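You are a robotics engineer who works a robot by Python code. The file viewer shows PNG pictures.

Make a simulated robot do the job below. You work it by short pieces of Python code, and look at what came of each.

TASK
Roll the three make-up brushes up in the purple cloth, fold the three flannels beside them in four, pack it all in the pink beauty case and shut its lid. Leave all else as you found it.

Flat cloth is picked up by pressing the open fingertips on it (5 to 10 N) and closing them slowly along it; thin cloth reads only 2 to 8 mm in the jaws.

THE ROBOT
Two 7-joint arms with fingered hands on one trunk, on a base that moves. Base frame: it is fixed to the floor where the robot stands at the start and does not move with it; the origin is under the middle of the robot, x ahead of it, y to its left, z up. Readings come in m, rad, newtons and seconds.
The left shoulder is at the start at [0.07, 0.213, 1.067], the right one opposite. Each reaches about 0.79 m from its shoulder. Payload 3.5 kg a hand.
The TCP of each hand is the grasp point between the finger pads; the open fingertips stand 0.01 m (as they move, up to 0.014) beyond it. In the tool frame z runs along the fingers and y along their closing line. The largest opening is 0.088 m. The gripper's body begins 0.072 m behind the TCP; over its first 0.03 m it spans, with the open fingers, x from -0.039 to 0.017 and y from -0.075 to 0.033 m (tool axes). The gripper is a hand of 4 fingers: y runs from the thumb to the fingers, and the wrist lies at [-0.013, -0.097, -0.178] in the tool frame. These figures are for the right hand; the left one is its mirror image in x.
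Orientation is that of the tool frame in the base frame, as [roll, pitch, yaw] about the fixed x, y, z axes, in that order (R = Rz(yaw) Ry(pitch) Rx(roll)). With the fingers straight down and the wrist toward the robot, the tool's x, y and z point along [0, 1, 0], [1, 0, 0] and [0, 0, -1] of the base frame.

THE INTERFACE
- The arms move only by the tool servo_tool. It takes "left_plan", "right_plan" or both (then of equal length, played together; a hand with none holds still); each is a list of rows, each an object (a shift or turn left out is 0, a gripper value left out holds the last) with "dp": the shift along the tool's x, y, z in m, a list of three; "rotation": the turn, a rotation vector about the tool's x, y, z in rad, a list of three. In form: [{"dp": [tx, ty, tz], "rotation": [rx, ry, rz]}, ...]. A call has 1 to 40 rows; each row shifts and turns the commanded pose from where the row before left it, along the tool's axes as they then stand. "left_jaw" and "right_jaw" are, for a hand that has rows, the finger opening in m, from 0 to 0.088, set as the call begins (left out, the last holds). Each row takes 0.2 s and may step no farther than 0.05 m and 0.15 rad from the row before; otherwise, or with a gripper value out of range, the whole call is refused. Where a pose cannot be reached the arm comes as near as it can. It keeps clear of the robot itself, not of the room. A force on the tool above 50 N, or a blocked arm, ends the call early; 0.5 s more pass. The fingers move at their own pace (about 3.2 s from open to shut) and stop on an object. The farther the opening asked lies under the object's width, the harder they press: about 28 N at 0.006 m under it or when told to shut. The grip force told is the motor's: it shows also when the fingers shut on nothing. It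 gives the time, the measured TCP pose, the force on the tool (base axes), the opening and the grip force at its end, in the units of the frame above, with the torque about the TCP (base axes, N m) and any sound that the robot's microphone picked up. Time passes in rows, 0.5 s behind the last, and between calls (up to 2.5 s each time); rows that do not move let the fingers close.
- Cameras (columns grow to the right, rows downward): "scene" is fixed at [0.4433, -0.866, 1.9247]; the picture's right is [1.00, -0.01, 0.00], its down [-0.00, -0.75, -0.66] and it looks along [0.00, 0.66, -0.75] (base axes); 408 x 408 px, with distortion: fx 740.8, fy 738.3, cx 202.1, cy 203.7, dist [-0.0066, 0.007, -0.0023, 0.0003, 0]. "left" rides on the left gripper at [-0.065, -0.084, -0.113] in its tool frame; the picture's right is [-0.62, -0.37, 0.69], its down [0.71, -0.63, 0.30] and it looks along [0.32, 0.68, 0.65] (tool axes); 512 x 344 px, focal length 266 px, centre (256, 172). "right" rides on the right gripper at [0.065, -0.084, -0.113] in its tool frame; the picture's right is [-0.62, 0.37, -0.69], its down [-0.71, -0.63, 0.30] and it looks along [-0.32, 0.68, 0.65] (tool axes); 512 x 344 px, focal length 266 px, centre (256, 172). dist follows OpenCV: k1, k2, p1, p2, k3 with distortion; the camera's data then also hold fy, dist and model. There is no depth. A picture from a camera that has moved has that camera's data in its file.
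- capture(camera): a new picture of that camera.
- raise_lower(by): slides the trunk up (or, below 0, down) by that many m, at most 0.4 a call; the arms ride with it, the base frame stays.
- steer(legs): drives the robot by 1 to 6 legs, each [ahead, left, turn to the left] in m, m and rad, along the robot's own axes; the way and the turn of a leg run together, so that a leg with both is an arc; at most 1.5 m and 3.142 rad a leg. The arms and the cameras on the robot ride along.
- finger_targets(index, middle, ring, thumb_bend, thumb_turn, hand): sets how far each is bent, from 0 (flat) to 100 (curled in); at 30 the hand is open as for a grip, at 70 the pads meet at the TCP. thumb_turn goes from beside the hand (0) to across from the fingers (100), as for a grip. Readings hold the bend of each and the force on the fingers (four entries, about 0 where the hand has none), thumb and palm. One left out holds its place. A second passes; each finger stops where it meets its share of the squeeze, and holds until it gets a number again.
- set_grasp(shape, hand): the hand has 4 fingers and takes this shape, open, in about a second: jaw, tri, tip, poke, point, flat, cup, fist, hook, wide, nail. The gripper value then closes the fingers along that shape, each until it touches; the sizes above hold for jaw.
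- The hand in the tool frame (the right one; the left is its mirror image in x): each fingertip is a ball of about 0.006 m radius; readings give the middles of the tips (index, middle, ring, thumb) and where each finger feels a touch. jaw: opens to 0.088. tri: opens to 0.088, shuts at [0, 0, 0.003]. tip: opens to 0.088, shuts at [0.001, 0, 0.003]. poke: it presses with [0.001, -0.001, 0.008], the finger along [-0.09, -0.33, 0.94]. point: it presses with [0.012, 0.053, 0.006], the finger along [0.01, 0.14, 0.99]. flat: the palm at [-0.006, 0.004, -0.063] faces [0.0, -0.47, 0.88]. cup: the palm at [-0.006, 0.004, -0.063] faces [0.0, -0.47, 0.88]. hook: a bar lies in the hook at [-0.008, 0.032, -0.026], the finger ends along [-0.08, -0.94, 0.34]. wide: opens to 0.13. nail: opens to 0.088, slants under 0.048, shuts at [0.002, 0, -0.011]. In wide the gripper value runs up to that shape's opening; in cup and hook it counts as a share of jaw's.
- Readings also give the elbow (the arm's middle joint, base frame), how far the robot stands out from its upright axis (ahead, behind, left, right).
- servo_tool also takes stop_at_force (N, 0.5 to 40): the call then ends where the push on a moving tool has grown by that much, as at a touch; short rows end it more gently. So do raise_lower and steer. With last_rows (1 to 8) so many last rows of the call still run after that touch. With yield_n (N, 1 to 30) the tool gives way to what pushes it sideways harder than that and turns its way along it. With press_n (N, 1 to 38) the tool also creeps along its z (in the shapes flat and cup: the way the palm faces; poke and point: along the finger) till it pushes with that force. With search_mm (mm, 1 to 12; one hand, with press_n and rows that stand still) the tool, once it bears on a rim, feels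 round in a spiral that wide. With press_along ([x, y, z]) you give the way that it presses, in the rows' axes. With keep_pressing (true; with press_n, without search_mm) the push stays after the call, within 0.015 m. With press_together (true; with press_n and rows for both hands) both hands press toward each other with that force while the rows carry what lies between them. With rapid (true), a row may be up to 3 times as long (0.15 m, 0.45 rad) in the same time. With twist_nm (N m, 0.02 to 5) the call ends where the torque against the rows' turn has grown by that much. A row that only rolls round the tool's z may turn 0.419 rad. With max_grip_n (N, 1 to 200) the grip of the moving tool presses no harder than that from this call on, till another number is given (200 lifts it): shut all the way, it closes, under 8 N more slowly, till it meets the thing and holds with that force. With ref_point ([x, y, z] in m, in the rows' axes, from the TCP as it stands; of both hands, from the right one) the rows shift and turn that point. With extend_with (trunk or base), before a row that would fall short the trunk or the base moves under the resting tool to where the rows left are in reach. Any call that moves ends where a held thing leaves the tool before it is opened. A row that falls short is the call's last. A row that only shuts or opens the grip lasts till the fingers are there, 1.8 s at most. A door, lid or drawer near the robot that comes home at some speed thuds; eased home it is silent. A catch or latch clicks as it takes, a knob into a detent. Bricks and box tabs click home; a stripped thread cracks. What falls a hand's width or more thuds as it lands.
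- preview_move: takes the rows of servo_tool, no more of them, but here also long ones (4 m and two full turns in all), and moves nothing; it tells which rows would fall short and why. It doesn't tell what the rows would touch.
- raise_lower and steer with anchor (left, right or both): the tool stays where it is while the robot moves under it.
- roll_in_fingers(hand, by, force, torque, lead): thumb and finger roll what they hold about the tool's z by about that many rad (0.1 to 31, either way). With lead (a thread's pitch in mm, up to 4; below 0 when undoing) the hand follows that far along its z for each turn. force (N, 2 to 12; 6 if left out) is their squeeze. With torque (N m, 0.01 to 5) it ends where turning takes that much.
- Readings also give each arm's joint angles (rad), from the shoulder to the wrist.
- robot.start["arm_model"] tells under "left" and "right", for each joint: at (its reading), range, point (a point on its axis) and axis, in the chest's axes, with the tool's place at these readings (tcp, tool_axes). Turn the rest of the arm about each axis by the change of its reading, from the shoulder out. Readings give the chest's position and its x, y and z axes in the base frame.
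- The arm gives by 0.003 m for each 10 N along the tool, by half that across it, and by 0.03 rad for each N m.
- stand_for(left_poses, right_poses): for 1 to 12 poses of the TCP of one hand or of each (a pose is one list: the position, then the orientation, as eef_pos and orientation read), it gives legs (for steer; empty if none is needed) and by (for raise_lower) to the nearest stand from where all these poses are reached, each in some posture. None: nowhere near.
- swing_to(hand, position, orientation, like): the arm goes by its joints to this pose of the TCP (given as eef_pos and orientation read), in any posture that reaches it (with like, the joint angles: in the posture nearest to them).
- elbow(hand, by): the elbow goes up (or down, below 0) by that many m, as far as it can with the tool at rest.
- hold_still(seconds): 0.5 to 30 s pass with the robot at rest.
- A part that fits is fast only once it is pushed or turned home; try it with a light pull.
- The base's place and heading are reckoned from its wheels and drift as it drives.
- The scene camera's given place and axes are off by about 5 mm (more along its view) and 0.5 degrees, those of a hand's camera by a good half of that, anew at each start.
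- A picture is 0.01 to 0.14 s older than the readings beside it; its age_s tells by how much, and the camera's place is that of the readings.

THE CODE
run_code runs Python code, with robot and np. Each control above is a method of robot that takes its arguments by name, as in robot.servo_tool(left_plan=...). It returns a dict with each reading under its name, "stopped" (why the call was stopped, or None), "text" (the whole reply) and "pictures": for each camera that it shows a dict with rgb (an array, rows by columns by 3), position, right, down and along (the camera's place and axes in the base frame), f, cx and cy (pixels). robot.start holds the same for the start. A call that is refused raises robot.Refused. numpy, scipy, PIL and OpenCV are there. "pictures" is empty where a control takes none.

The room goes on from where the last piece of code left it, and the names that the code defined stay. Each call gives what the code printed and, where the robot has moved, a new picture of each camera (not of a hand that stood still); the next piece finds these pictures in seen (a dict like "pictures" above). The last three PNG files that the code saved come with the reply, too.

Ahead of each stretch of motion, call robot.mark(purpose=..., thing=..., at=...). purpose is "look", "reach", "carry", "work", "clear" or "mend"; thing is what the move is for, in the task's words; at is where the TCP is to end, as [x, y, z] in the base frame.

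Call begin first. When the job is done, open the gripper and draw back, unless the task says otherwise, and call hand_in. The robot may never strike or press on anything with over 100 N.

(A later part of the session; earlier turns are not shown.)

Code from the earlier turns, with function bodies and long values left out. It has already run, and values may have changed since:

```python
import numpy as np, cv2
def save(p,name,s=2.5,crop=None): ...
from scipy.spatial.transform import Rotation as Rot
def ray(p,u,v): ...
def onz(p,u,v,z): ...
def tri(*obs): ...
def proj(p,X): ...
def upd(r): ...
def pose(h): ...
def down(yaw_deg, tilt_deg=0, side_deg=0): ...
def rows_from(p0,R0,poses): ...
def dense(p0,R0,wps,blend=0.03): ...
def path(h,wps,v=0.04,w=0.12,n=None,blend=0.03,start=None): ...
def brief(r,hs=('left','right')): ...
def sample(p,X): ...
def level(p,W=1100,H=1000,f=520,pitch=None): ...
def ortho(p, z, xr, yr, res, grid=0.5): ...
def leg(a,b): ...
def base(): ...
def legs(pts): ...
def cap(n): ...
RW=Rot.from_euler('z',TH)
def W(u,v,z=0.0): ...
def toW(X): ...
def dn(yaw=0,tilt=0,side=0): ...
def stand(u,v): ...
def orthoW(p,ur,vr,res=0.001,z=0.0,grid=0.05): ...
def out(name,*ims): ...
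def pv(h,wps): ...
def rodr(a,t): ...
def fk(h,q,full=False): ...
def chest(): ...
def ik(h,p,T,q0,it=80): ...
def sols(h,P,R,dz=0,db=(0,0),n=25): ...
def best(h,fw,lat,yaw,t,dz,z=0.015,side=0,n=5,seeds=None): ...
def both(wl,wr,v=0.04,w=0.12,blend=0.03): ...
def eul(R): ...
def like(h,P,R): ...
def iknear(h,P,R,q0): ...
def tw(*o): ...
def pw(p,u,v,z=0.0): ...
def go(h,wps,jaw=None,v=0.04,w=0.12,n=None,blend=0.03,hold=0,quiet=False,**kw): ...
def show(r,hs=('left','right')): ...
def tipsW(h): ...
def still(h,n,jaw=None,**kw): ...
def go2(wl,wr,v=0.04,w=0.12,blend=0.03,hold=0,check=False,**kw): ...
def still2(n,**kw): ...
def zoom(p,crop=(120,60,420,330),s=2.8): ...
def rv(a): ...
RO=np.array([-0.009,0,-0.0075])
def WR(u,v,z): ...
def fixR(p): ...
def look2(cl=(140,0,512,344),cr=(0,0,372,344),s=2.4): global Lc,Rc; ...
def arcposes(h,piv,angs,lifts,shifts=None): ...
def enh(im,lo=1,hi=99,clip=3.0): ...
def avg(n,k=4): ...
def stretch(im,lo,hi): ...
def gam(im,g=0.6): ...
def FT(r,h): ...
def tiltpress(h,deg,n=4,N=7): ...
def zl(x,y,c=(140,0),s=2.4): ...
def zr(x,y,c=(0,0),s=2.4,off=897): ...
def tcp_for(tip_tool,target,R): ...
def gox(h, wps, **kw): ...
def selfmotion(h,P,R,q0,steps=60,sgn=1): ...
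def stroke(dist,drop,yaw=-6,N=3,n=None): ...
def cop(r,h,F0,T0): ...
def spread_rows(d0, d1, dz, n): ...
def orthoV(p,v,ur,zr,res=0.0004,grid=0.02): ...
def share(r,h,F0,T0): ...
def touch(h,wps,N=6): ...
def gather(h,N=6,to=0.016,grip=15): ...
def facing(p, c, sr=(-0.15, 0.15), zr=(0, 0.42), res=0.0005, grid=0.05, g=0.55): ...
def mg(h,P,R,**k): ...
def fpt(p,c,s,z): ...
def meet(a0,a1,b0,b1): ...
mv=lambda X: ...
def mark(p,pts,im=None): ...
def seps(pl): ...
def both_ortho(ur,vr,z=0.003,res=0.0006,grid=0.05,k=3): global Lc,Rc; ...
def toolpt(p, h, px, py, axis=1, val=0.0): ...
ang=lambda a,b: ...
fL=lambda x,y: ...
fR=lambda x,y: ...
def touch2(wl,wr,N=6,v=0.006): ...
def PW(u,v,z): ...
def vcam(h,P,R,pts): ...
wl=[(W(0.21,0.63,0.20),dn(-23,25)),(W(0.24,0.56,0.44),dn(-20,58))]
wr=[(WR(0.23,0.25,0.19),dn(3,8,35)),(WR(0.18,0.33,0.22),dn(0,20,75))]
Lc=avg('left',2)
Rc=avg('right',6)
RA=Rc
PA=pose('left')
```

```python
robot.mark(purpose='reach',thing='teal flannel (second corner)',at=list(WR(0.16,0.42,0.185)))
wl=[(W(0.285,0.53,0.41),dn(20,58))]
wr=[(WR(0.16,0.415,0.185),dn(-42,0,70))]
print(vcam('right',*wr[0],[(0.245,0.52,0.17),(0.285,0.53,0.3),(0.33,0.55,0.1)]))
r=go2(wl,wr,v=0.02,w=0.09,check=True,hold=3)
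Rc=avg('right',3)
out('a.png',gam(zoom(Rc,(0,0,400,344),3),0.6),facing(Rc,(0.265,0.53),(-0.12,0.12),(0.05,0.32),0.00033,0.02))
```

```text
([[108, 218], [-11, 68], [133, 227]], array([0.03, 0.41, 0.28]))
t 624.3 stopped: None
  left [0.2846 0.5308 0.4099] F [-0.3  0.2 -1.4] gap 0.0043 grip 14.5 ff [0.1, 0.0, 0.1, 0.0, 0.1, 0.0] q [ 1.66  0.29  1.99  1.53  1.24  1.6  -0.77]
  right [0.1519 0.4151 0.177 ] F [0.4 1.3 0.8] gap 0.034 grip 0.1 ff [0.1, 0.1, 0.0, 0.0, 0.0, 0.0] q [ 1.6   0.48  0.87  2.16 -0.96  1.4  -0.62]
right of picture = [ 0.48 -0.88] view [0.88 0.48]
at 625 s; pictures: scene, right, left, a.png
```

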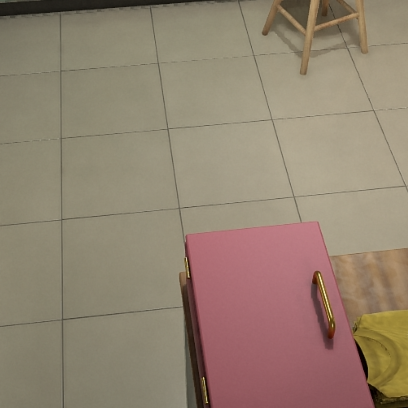

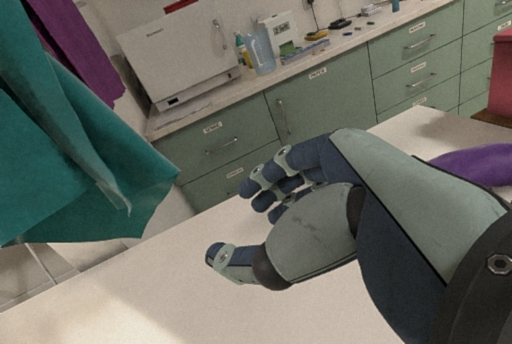

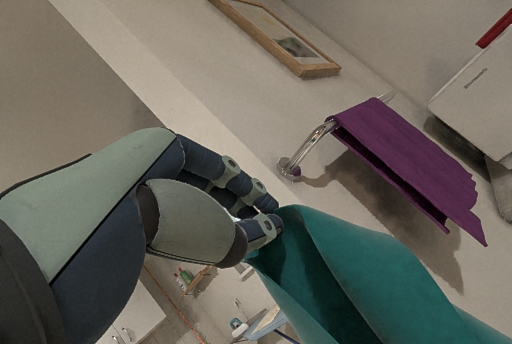

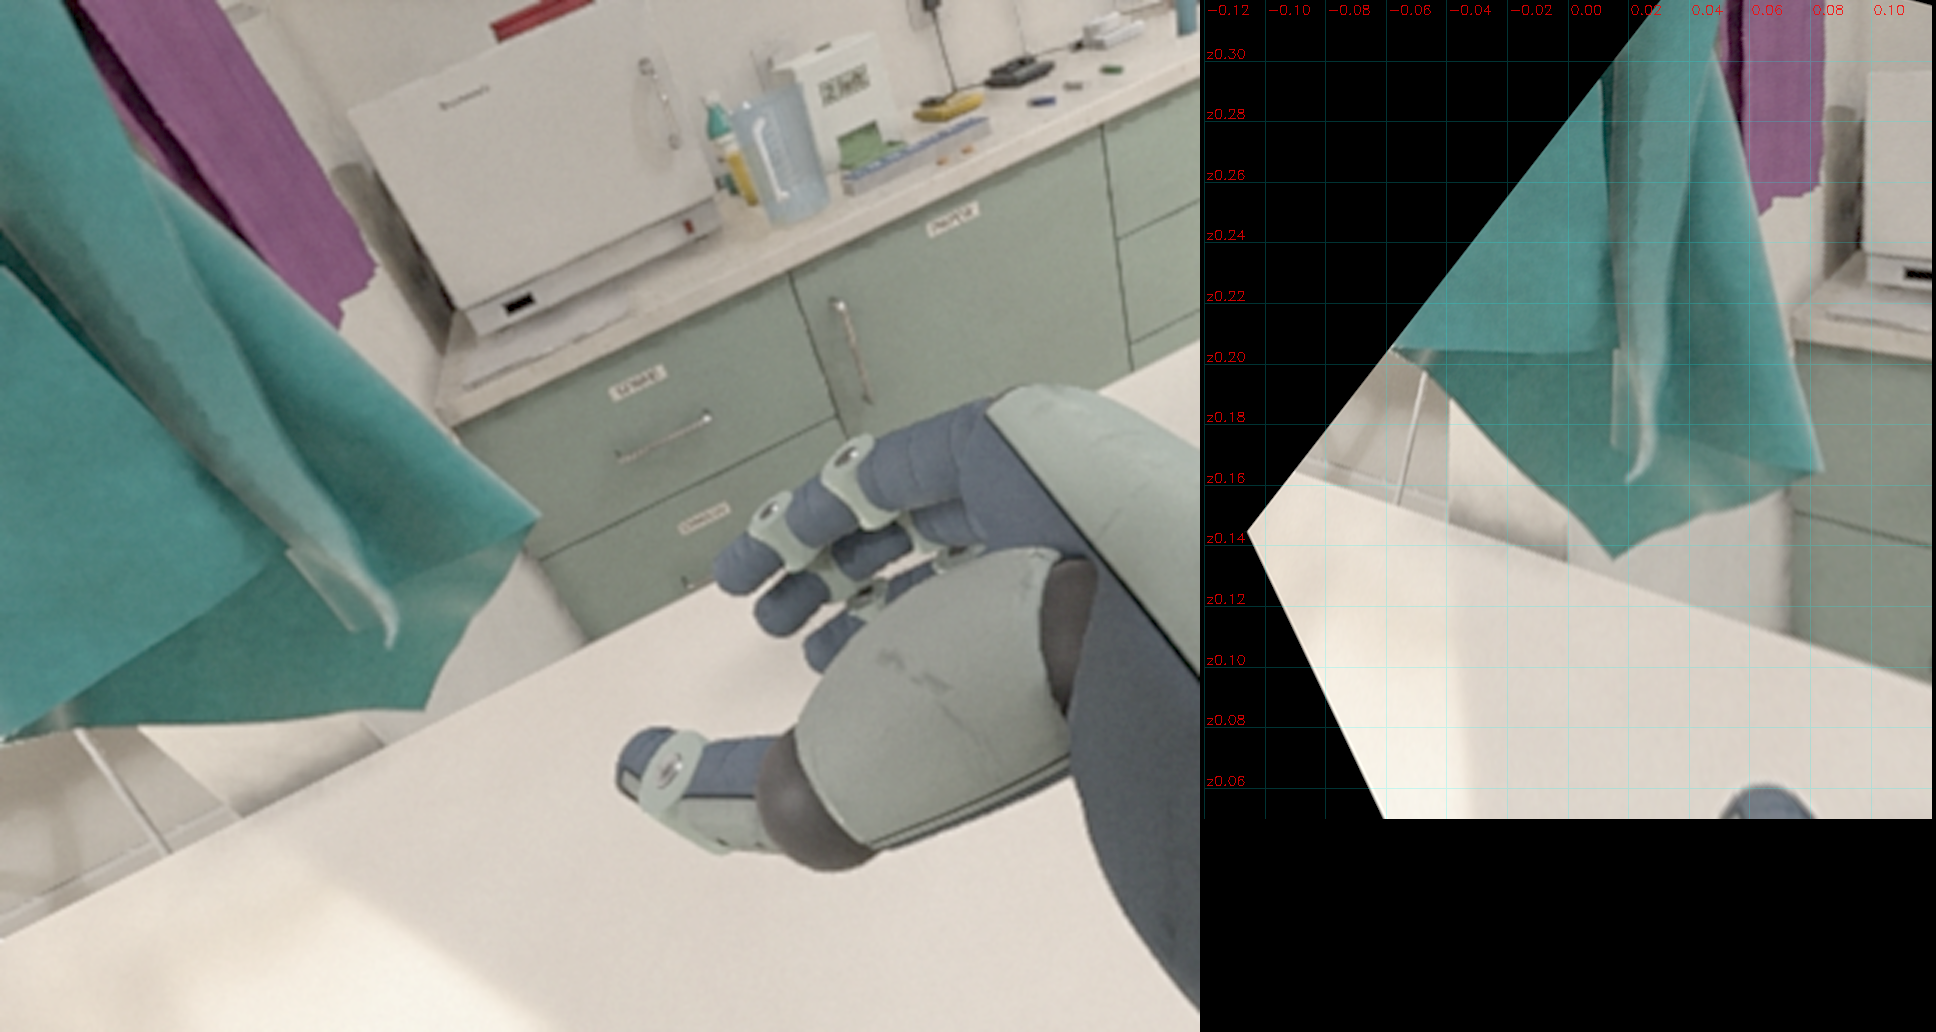

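```python
def moved(pic,P0,P1,dyaw):
    Rz=Rot.from_euler('z',dyaw,degrees=True);q=dict(pic)
    q['position']=P1+Rz.apply(np.array(pic['position'])-P0)
    for k in ('right','down','along'): q[k]=Rz.apply(pic[k])
    return q
Rc=avg('right',6)
Q=moved(RA,PA[0],pose('left')[0],40)
print('B',tw((Q,20+337/5,1132/5),(Rc,130,216)))
print('B as D',tw((Q,20+337/5,1132/5),(Rc,118,210)))
print('C',tw((Q,20+858/5,1222/5),(Rc,142,237)))
print('fold',tw((Q,20+500/5,1140/5),(Rc,180,172)))
out('a.png',gam(zoom(Rc,(0,60,200,260),6),0.6))
```

```text
B (array([0.249 , 0.5021, 0.1755]), [0.0019, 0.0019])
B as D (array([0.2498, 0.506 , 0.1797]), [0.0033, 0.0033])
C (array([0.3436, 0.5508, 0.0889]), [0.0017, 0.0017])
fold (array([0.2899, 0.4545, 0.1731]), [0.0022, 0.0022])
at 625 s; pictures: a.png
```

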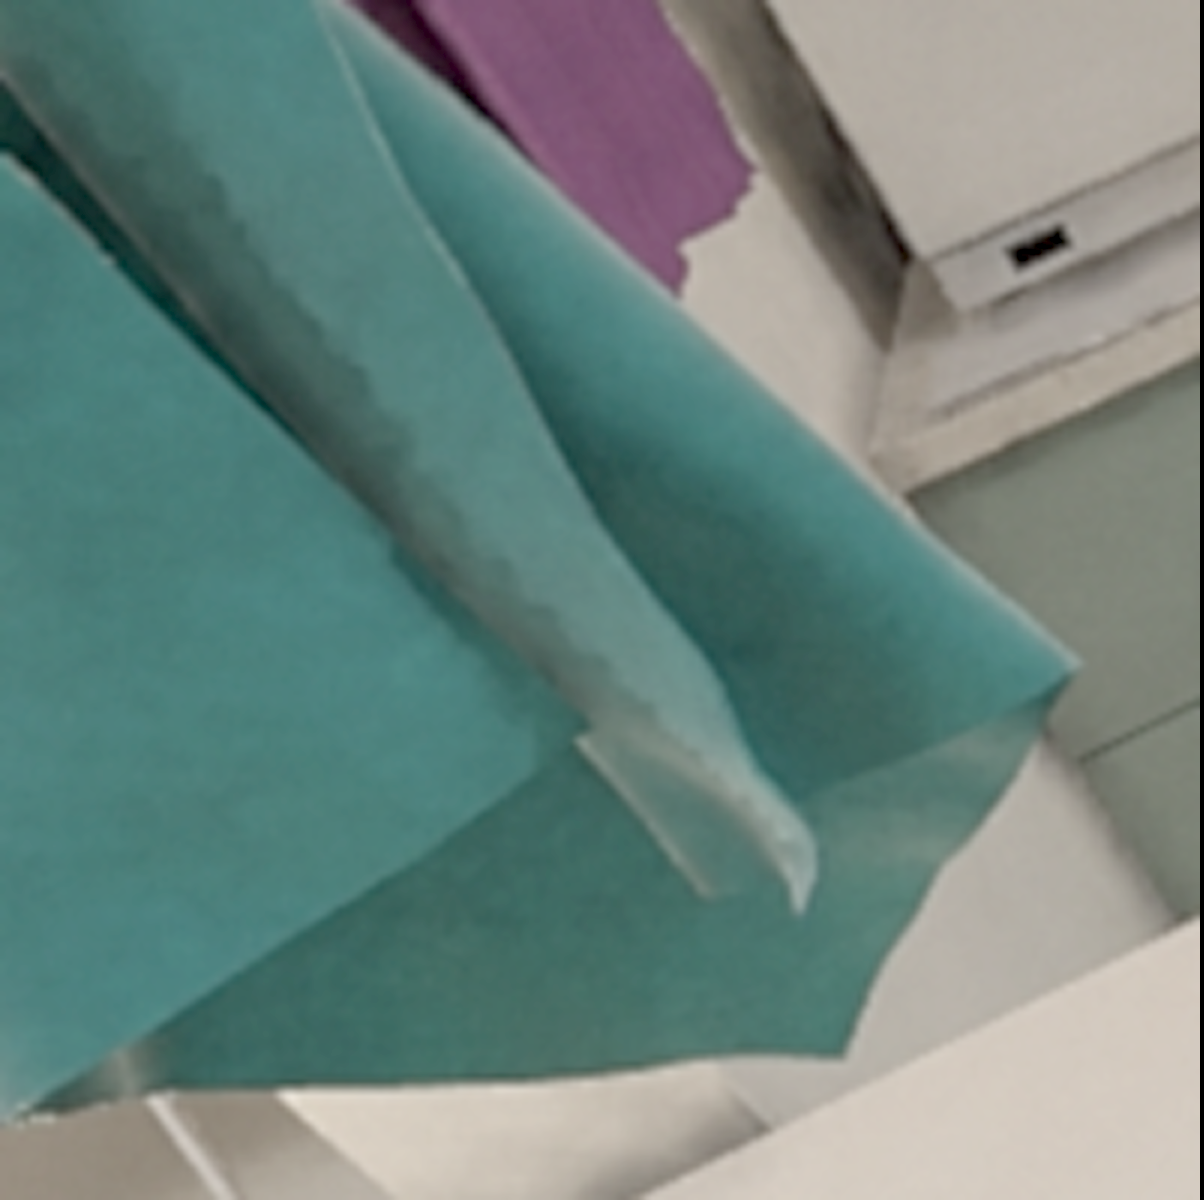

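```python
RB=Rc
Ra=dn(-55,0,72)
tgt=np.array([0.259,0.507,0.19]);zdir=RW.inv().apply(Ra.apply([0,0,1]))
pre=tgt-0.05*zdir
print(mg('right',WR(*tgt),Ra))
r=go('right',[(WR(*pre),Ra)],v=0.02,hold=2,jaw=0.030)
Rc=avg('right',6)
out('a.png',gam(zoom(Rc,(0,60,330,330),4.4),0.6))
```

```text
(0.55, array([1.35, 0.15, 1.5 , 1.54, 0.19, 1.45, 0.08]))
t 627.8 stopped: None
  right [0.2104 0.4798 0.1976] F [0.5 1.  0.7] gap 0.0308 grip 0.2 ff [0.0, 0.0, 0.0, 0.0, 0.0, 0.1] q [ 1.4   0.2   1.24  1.76 -0.84  1.61 -0.7 ]
at 628 s; pictures: scene, right, a.png
```

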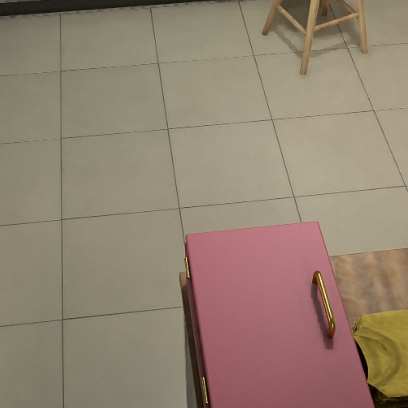

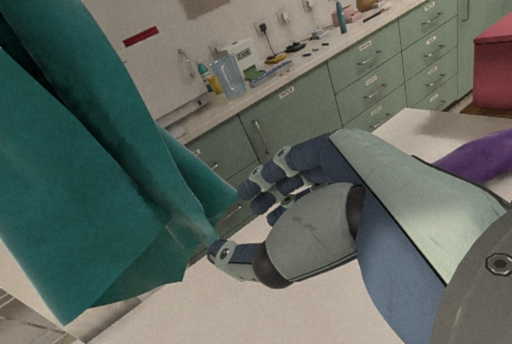

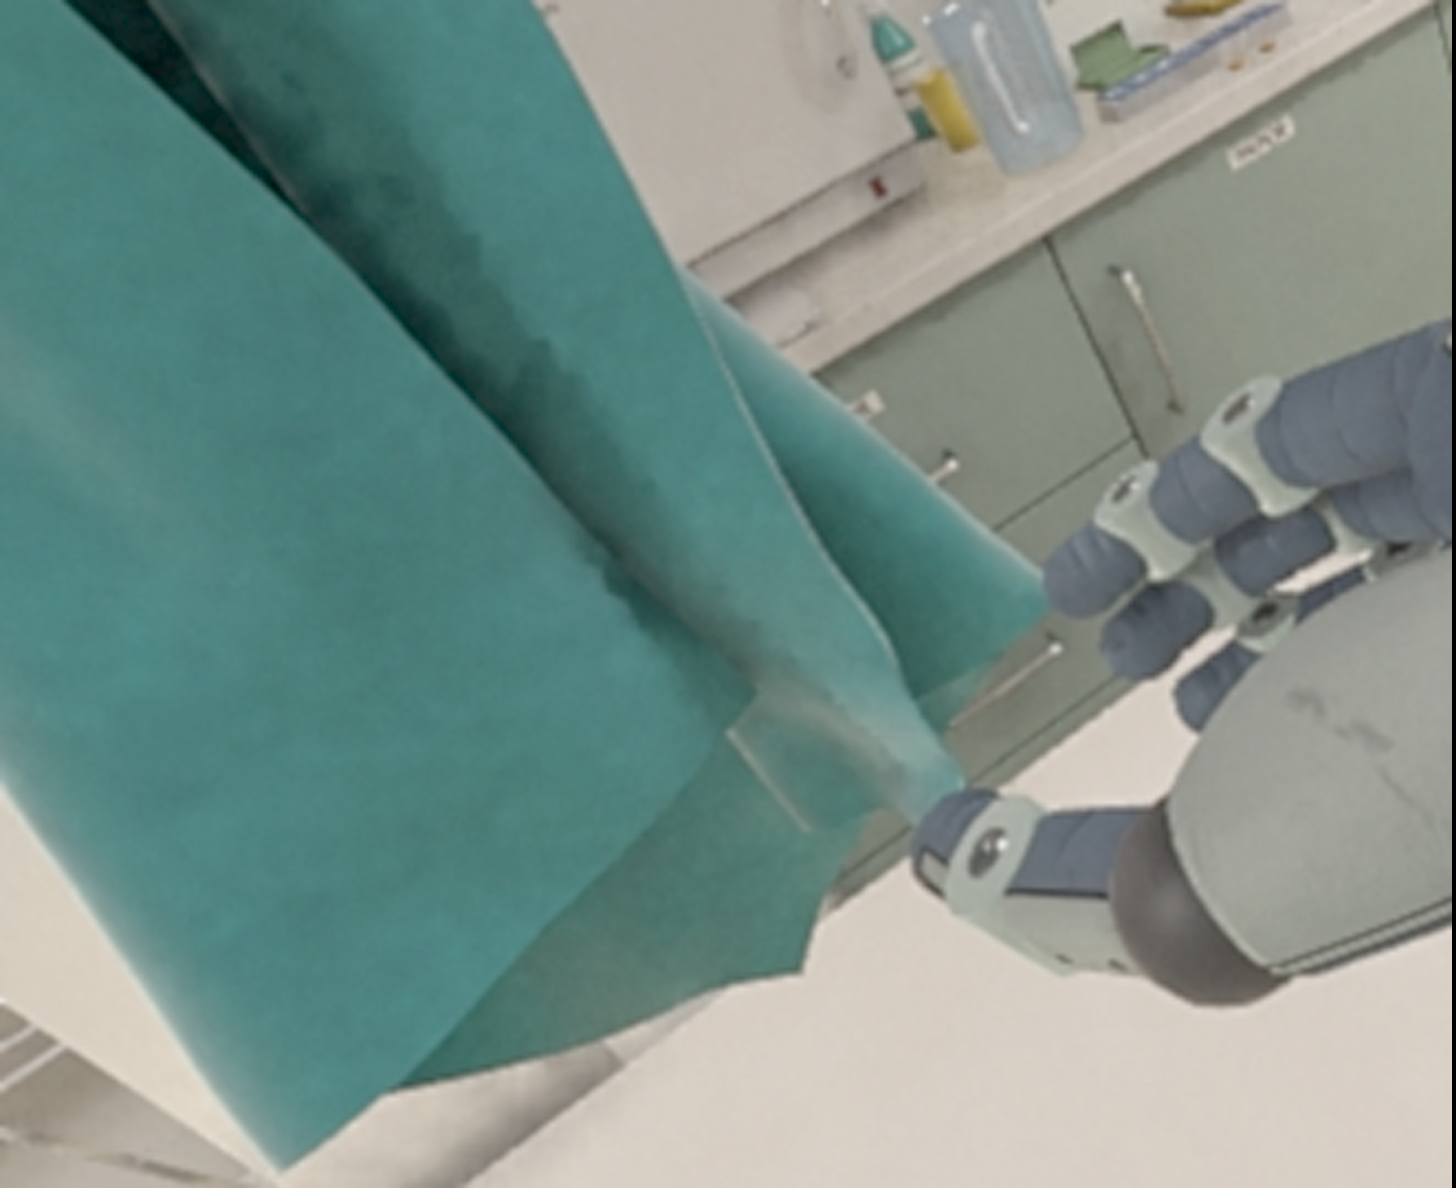

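```python
for n,a,b in (('strip top',(96.7,183),(166,227)),('strip low',(118.7,209.2),(183.6,248.2)),('kink',(135.8,201.7),(218.9,237.7)),('edge',(120,175),(202.3,207.7)),('C',(141,236),(182.5,281))):
    print(n,tw((RB,*a),(Rc,*b)))
print(proj(Rc,W(0.249,0.502,0.176)))
print((tipsW('right')-RO).round(3))
```

```text
strip top (array([0.2781, 0.5202, 0.1999]), [0.0027, 0.0027])
strip low (array([0.2872, 0.5229, 0.1656]), [0.0002, 0.0002])
kink (array([0.2575, 0.4947, 0.1778]), [0.0013, 0.0013])
edge (array([0.2618, 0.4925, 0.2043]), [0.0012, 0.0012])
C (array([0.3499, 0.554 , 0.0845]), [0.0005, 0.0005])
[215.7151 249.9855]
[[0.235 0.466 0.209]
 [0.232 0.463 0.194]
 [0.225 0.458 0.183]
 [0.21  0.498 0.204]]
at 628 s; pictures: none, as the robot has not moved
```

```python
Ra=dn(-50,0,72)
r=go('right',[(WR(0.245,0.485,0.194),Ra),(WR(0.2655,0.501,0.187),Ra)],v=0.012,blend=0.01,hold=1)
Rc=avg('right',3);a=gam(zoom(Rc,(130,120,330,320),4.6),0.6)
out('a.png',a)
```

```text
t 629.4 stopped: None
  right [0.2565 0.5012 0.1799] F [0.1 1.2 0.8] gap 0.0308 grip 0.1 ff [0.0, 0.1, 0.1, 0.0, 0.1, 0.0] q [ 1.15  0.17  1.56  1.53 -0.67  1.29 -0.84]
at 629 s; pictures: scene, right, a.png
```

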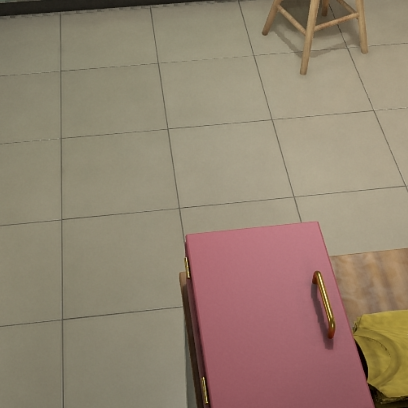

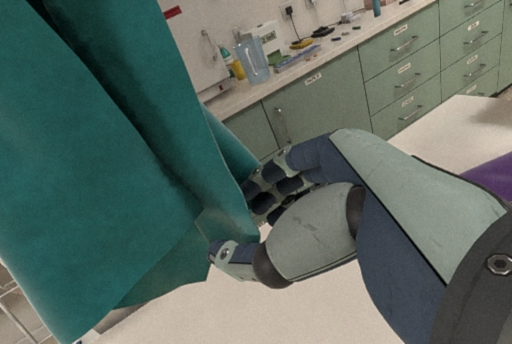

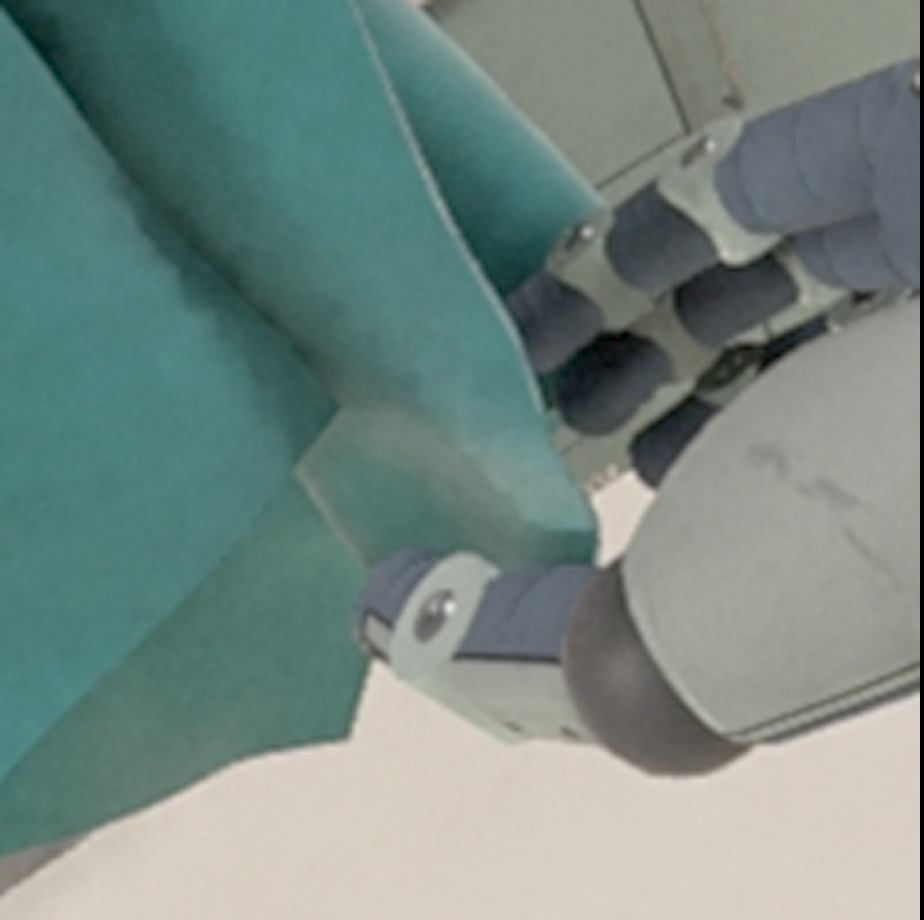

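```python
r=still('right',7,jaw=0,max_grip_n=15)
robot.mark(purpose='work',thing='teal flannel (spread it)',at=list(WR(0.31,0.375,0.30)))
wl=[(W(0.30,0.562,0.37),dn(3,55)),(W(0.31,0.586,0.30),dn(-12,52))]
wr=[(WR(0.275,0.43,0.225),dn(-10,30,38)),(WR(0.31,0.374,0.30),dn(12,52))]
print(seps(both(wl,wr,v=0.025)))
r=go2(wl,wr,v=0.025,w=0.12,check=True,hold=2)
look2((0,0,512,344),(0,0,512,344),1.9)
```

```text
t 632.8 stopped: None
  right [0.2563 0.5008 0.1797] F [0.2 1.2 0.7] gap 0.0 grip 14.9 ff [0.1, 0.0, 0.0, 0.0, 0.0, 0.0] q [ 1.15  0.17  1.55  1.53 -0.68  1.29 -0.84]
[0.222 0.215 0.208 0.202 0.198 0.195 0.192 0.19  0.187 0.185 0.185 0.189 0.197 0.206 0.212]
t 637.2 stopped: None
  left [0.3103 0.5854 0.2996] F [-0.1  0.2 -1.4] gap 0.0043 grip 14.7 ff [0.0, 0.1, 0.0, 0.1, 0.1, 0.1] q [ 2.06  0.72  0.84  1.75 -0.18  0.71 -1.19]
  right [0.3017 0.3742 0.2925] F [0.6 0.8 0. ] gap 0.0 grip 15.2 ff [0.1, 0.0, 0.0, 0.0, 0.0, 0.0] q [ 1.48  0.63  1.62  1.74 -0.07  0.9  -1.68]
at 638 s; pictures: scene, right, left, a.png
```

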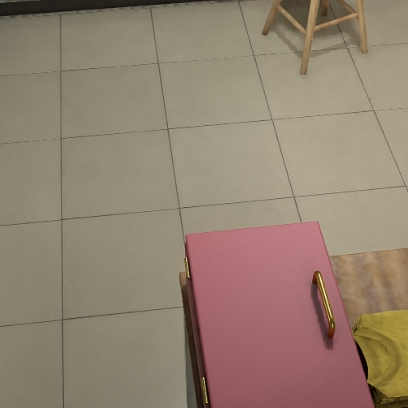

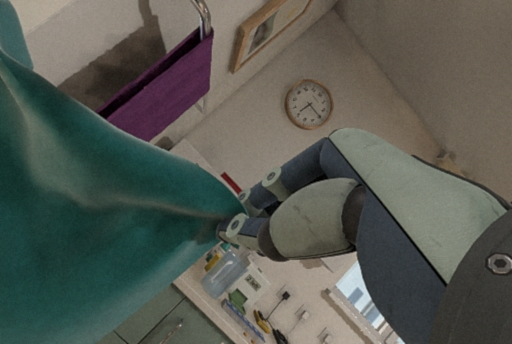

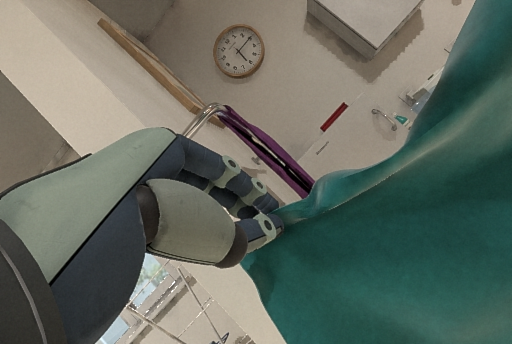

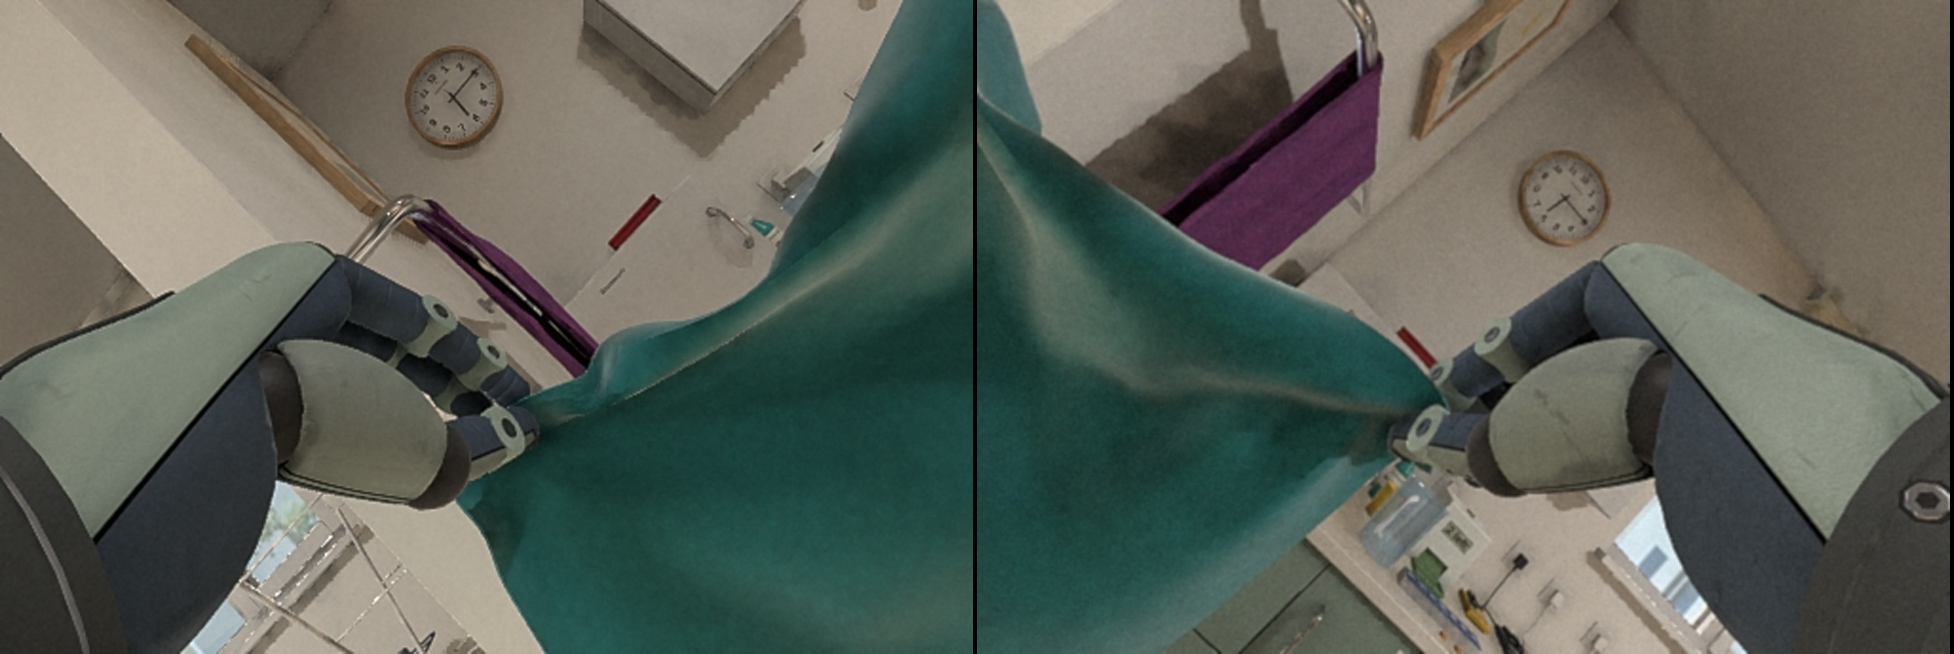

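```python
wl=[(W(0.32,0.604,0.29),dn(-12,52))];wr=[(WR(0.32,0.356,0.29),dn(12,52))]
r=go2(wl,wr,v=0.003,stop_at_force=1.3)
print('sep',np.linalg.norm(toW(pose('left')[0])-toW(pose('right')[0])+RO))
Lc,Rc=cap('left'),fixR(cap('right'))
out('a.png',gam(level(Lc,980,800,450,0.1)),gam(level(Rc,980,800,450,0.1)))
```

```text
t 641.2 stopped: stopped in row 9 (left hand): the force on the tool changed by as much as was asked; the commanded pose now lies on the row's line, as far along as the tool got
  left [0.3167 0.5984 0.2923] F [-0.4 -0.6 -1.5] gap 0.0043 grip 15.6 ff [0.0, 0.1, 0.0, 0.0, 0.0, 0.0] q [ 2.05  0.74  0.81  1.72 -0.22  0.66 -1.2 ]
  right [0.308  0.3602 0.285 ] F [0.8 1.4 0.1] gap 0.0 grip 15.2 ff [0.1, 0.0, 0.0, 0.0, 0.1, 0.0] q [ 1.48  0.66  1.59  1.72 -0.1   0.86 -1.68]
sep 0.23818534169078195
at 642 s; pictures: scene, right, left, a.png
```

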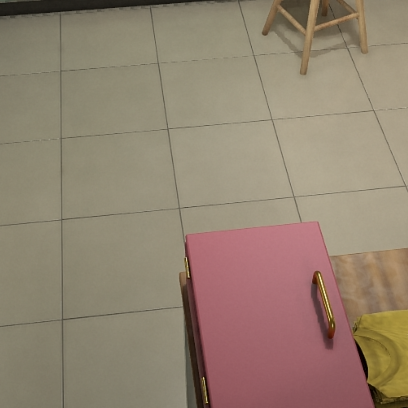

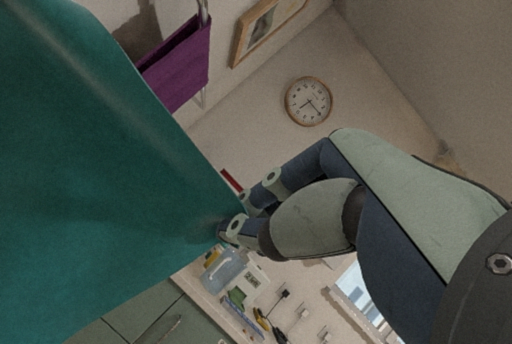

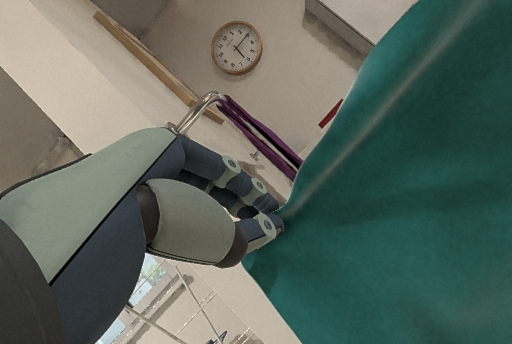

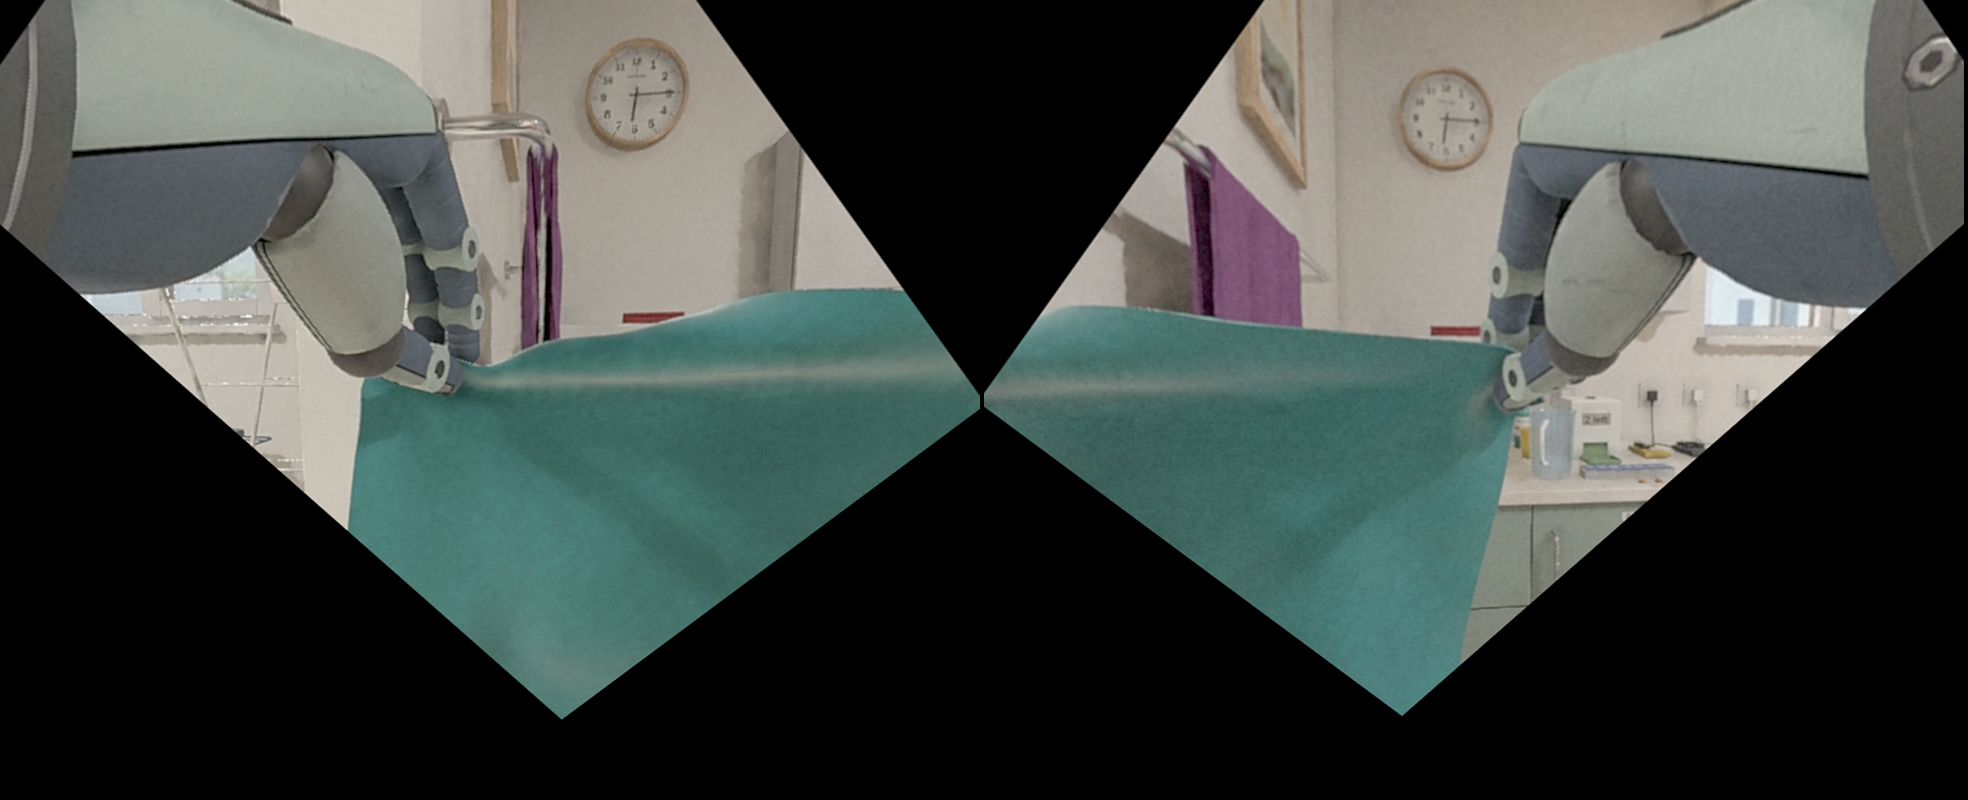

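```python
def pair(seq,vc,sep,yaw=12):
    return [(W(u,vc+sep/2,z),dn(-yaw,t)) for u,z,t in seq],[(WR(u,vc-sep/2,z),dn(yaw,t)) for u,z,t in seq]
vc=0.479;sep=0.235
robot.mark(purpose='work',thing='teal flannel (first fold)',at=list(W(0.21,vc+sep/2,0.05)))
wl,wr=pair([(0.292,0.25,48),(0.20,0.18,37),(0.118,0.125,22),(0.165,0.098,10),(0.205,0.055,0)],vc,sep)
print(seps(both(wl,wr,v=0.022,blend=0.02)))
r=go2(wl,wr,v=0.022,w=0.1,blend=0.02,check=True)
look2((0,0,512,344),(0,0,512,344),1.9)
both_ortho((0.05,0.36),(0.30,0.66),res=0.0005,z=0.002)
```

```text
[0.238 0.236 0.235 0.235 0.235 0.235 0.235 0.235 0.235 0.235 0.235 0.235 0.235 0.235 0.235 0.235 0.235 0.235 0.235]
t 646.6 stopped: None
  left [0.2056 0.5981 0.0552] F [-0.3 -1.4 -0.9] gap 0.003 grip 14.9 ff [0.0, 0.0, 0.0, 0.0, 0.0, 0.0] q [ 1.96  0.52  0.74  1.68  0.52  0.26 -0.67]
  right [0.1953 0.3622 0.0477] F [ 0.7  0.9 -0.1] gap 0.0 grip 14.8 ff [0.1, 0.1, 0.1, 0.0, 0.0, 0.0] q [ 1.28  0.46  1.82  1.56  1.14  0.71 -0.96]
at 647 s; pictures: scene, right, left, a.png, b.png
```

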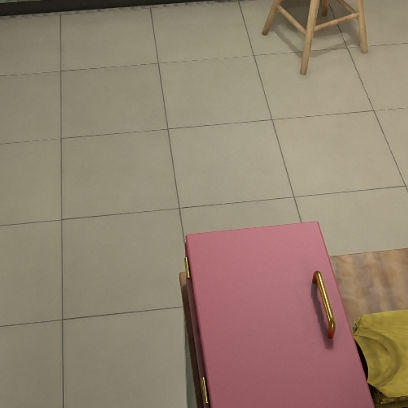

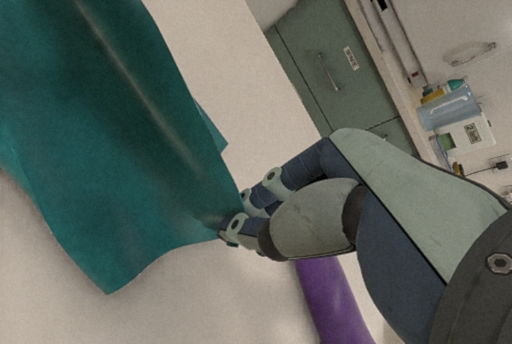

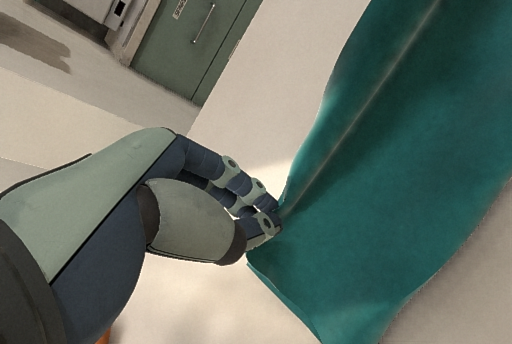

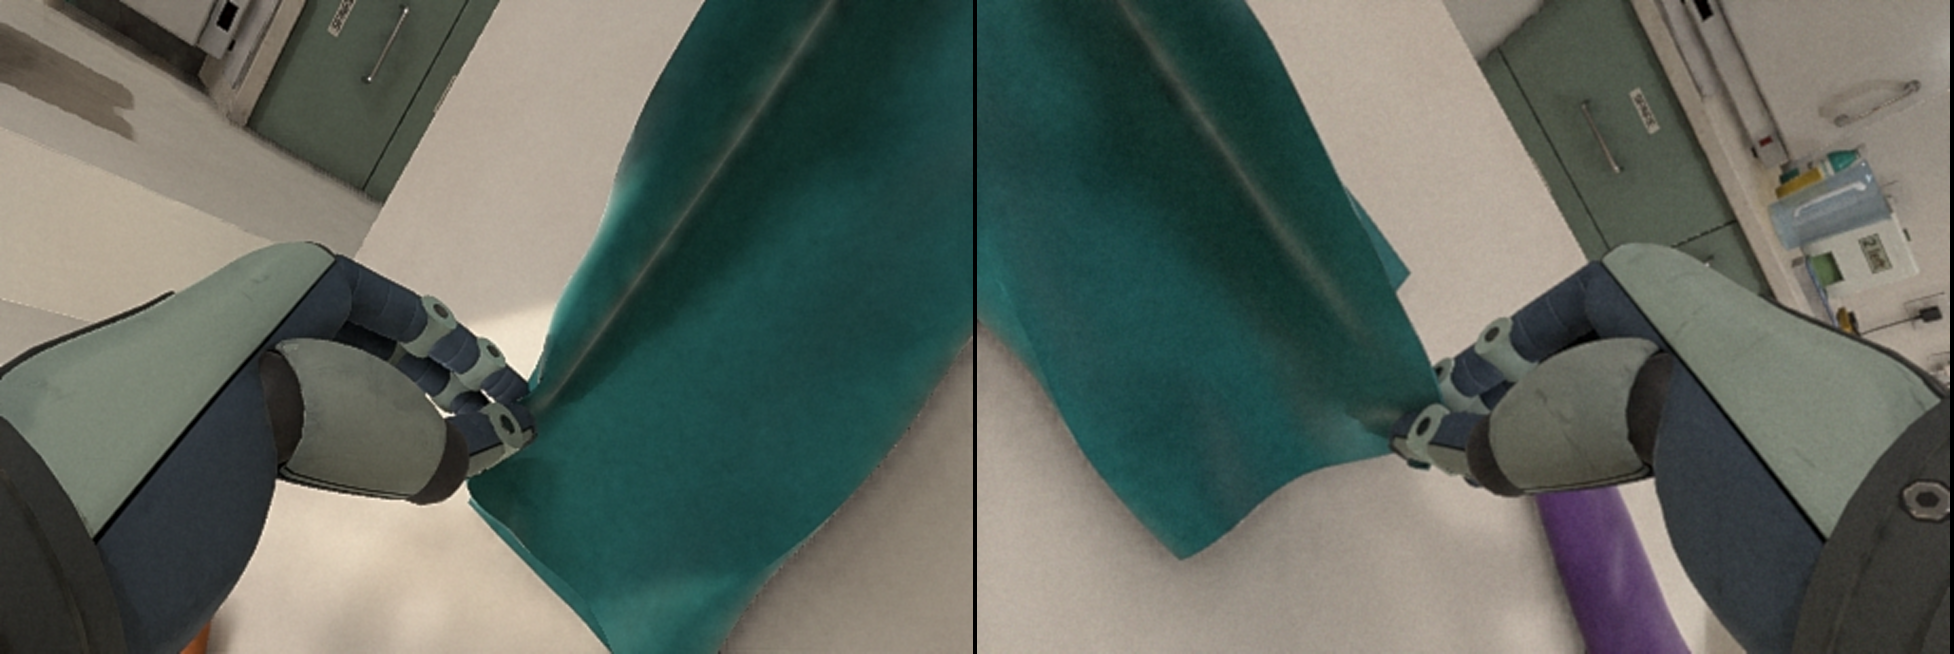

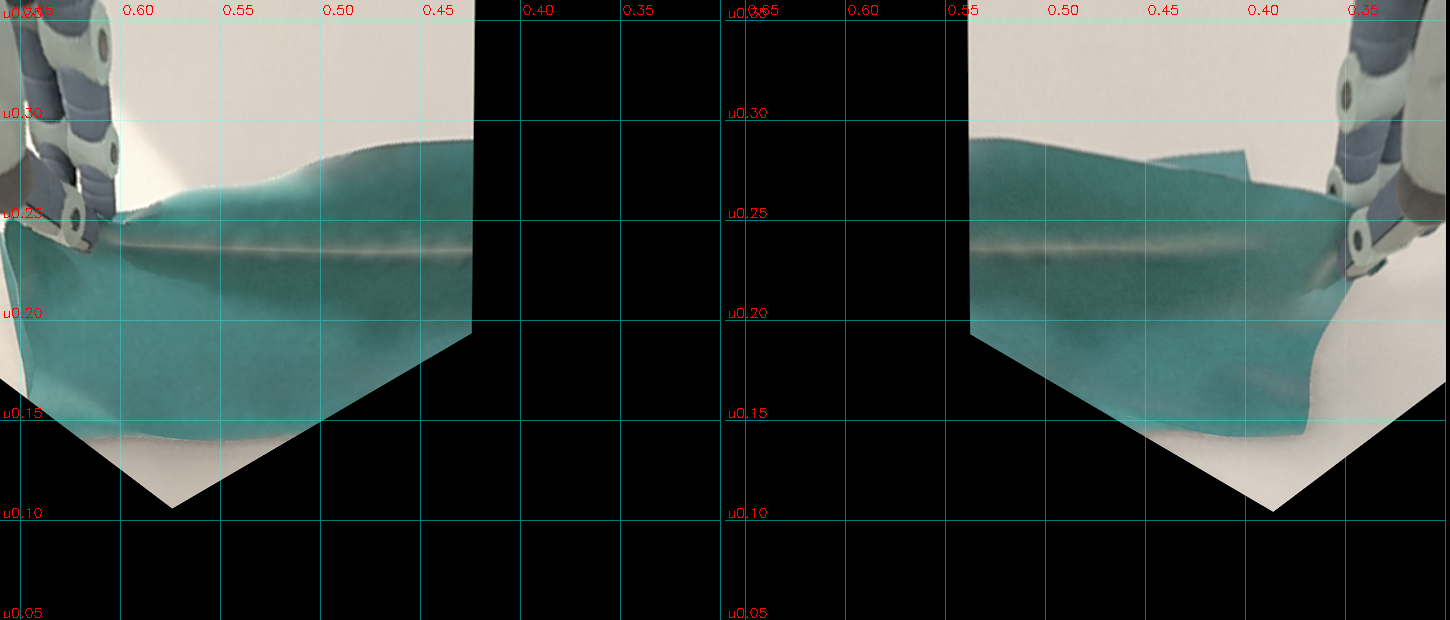

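```python
wl=[(W(0.215,0.620,0.046),dn(-6,-3)),(W(0.220,0.636,0.030),dn(-2,-6))]
wr=[(WR(0.240,0.388,0.050),dn(16,-3)),(WR(0.264,0.407,0.032),dn(20,-6))]
print(seps(both(wl,wr,v=0.012,blend=0.02)))
robot.mark(purpose='work',thing='teal flannel (first fold)',at=list(W(0.222,0.636,0.014)))
r=go2(wl,wr,v=0.012,w=0.1,blend=0.02,check=True)
look2((0,0,512,344),(0,0,512,344),1.9)
both_ortho((0.10,0.34),(0.36,0.70),res=0.0005,z=0.002)
```

```text
[0.236 0.235 0.235 0.234 0.234 0.234 0.233 0.233 0.233]
t 649.7 stopped: None
  left [0.2196 0.636  0.0295] F [-0.4 -0.6 -0.6] gap 0.003 grip 15.3 ff [0.0, 0.1, 0.0, 0.0, 0.0, 0.1] q [ 1.87  0.5   0.76  1.5   0.61  0.14 -0.6 ]
  right [0.256  0.4066 0.0243] F [ 0.2  0.4 -0.1] gap 0.0 grip 15.2 ff [0.0, 0.0, 0.1, 0.1, 0.0, 0.1] q [ 1.36  0.16  1.72  0.92  0.99  0.4  -1.35]
at 650 s; pictures: scene, right, left, a.png, b.png
```

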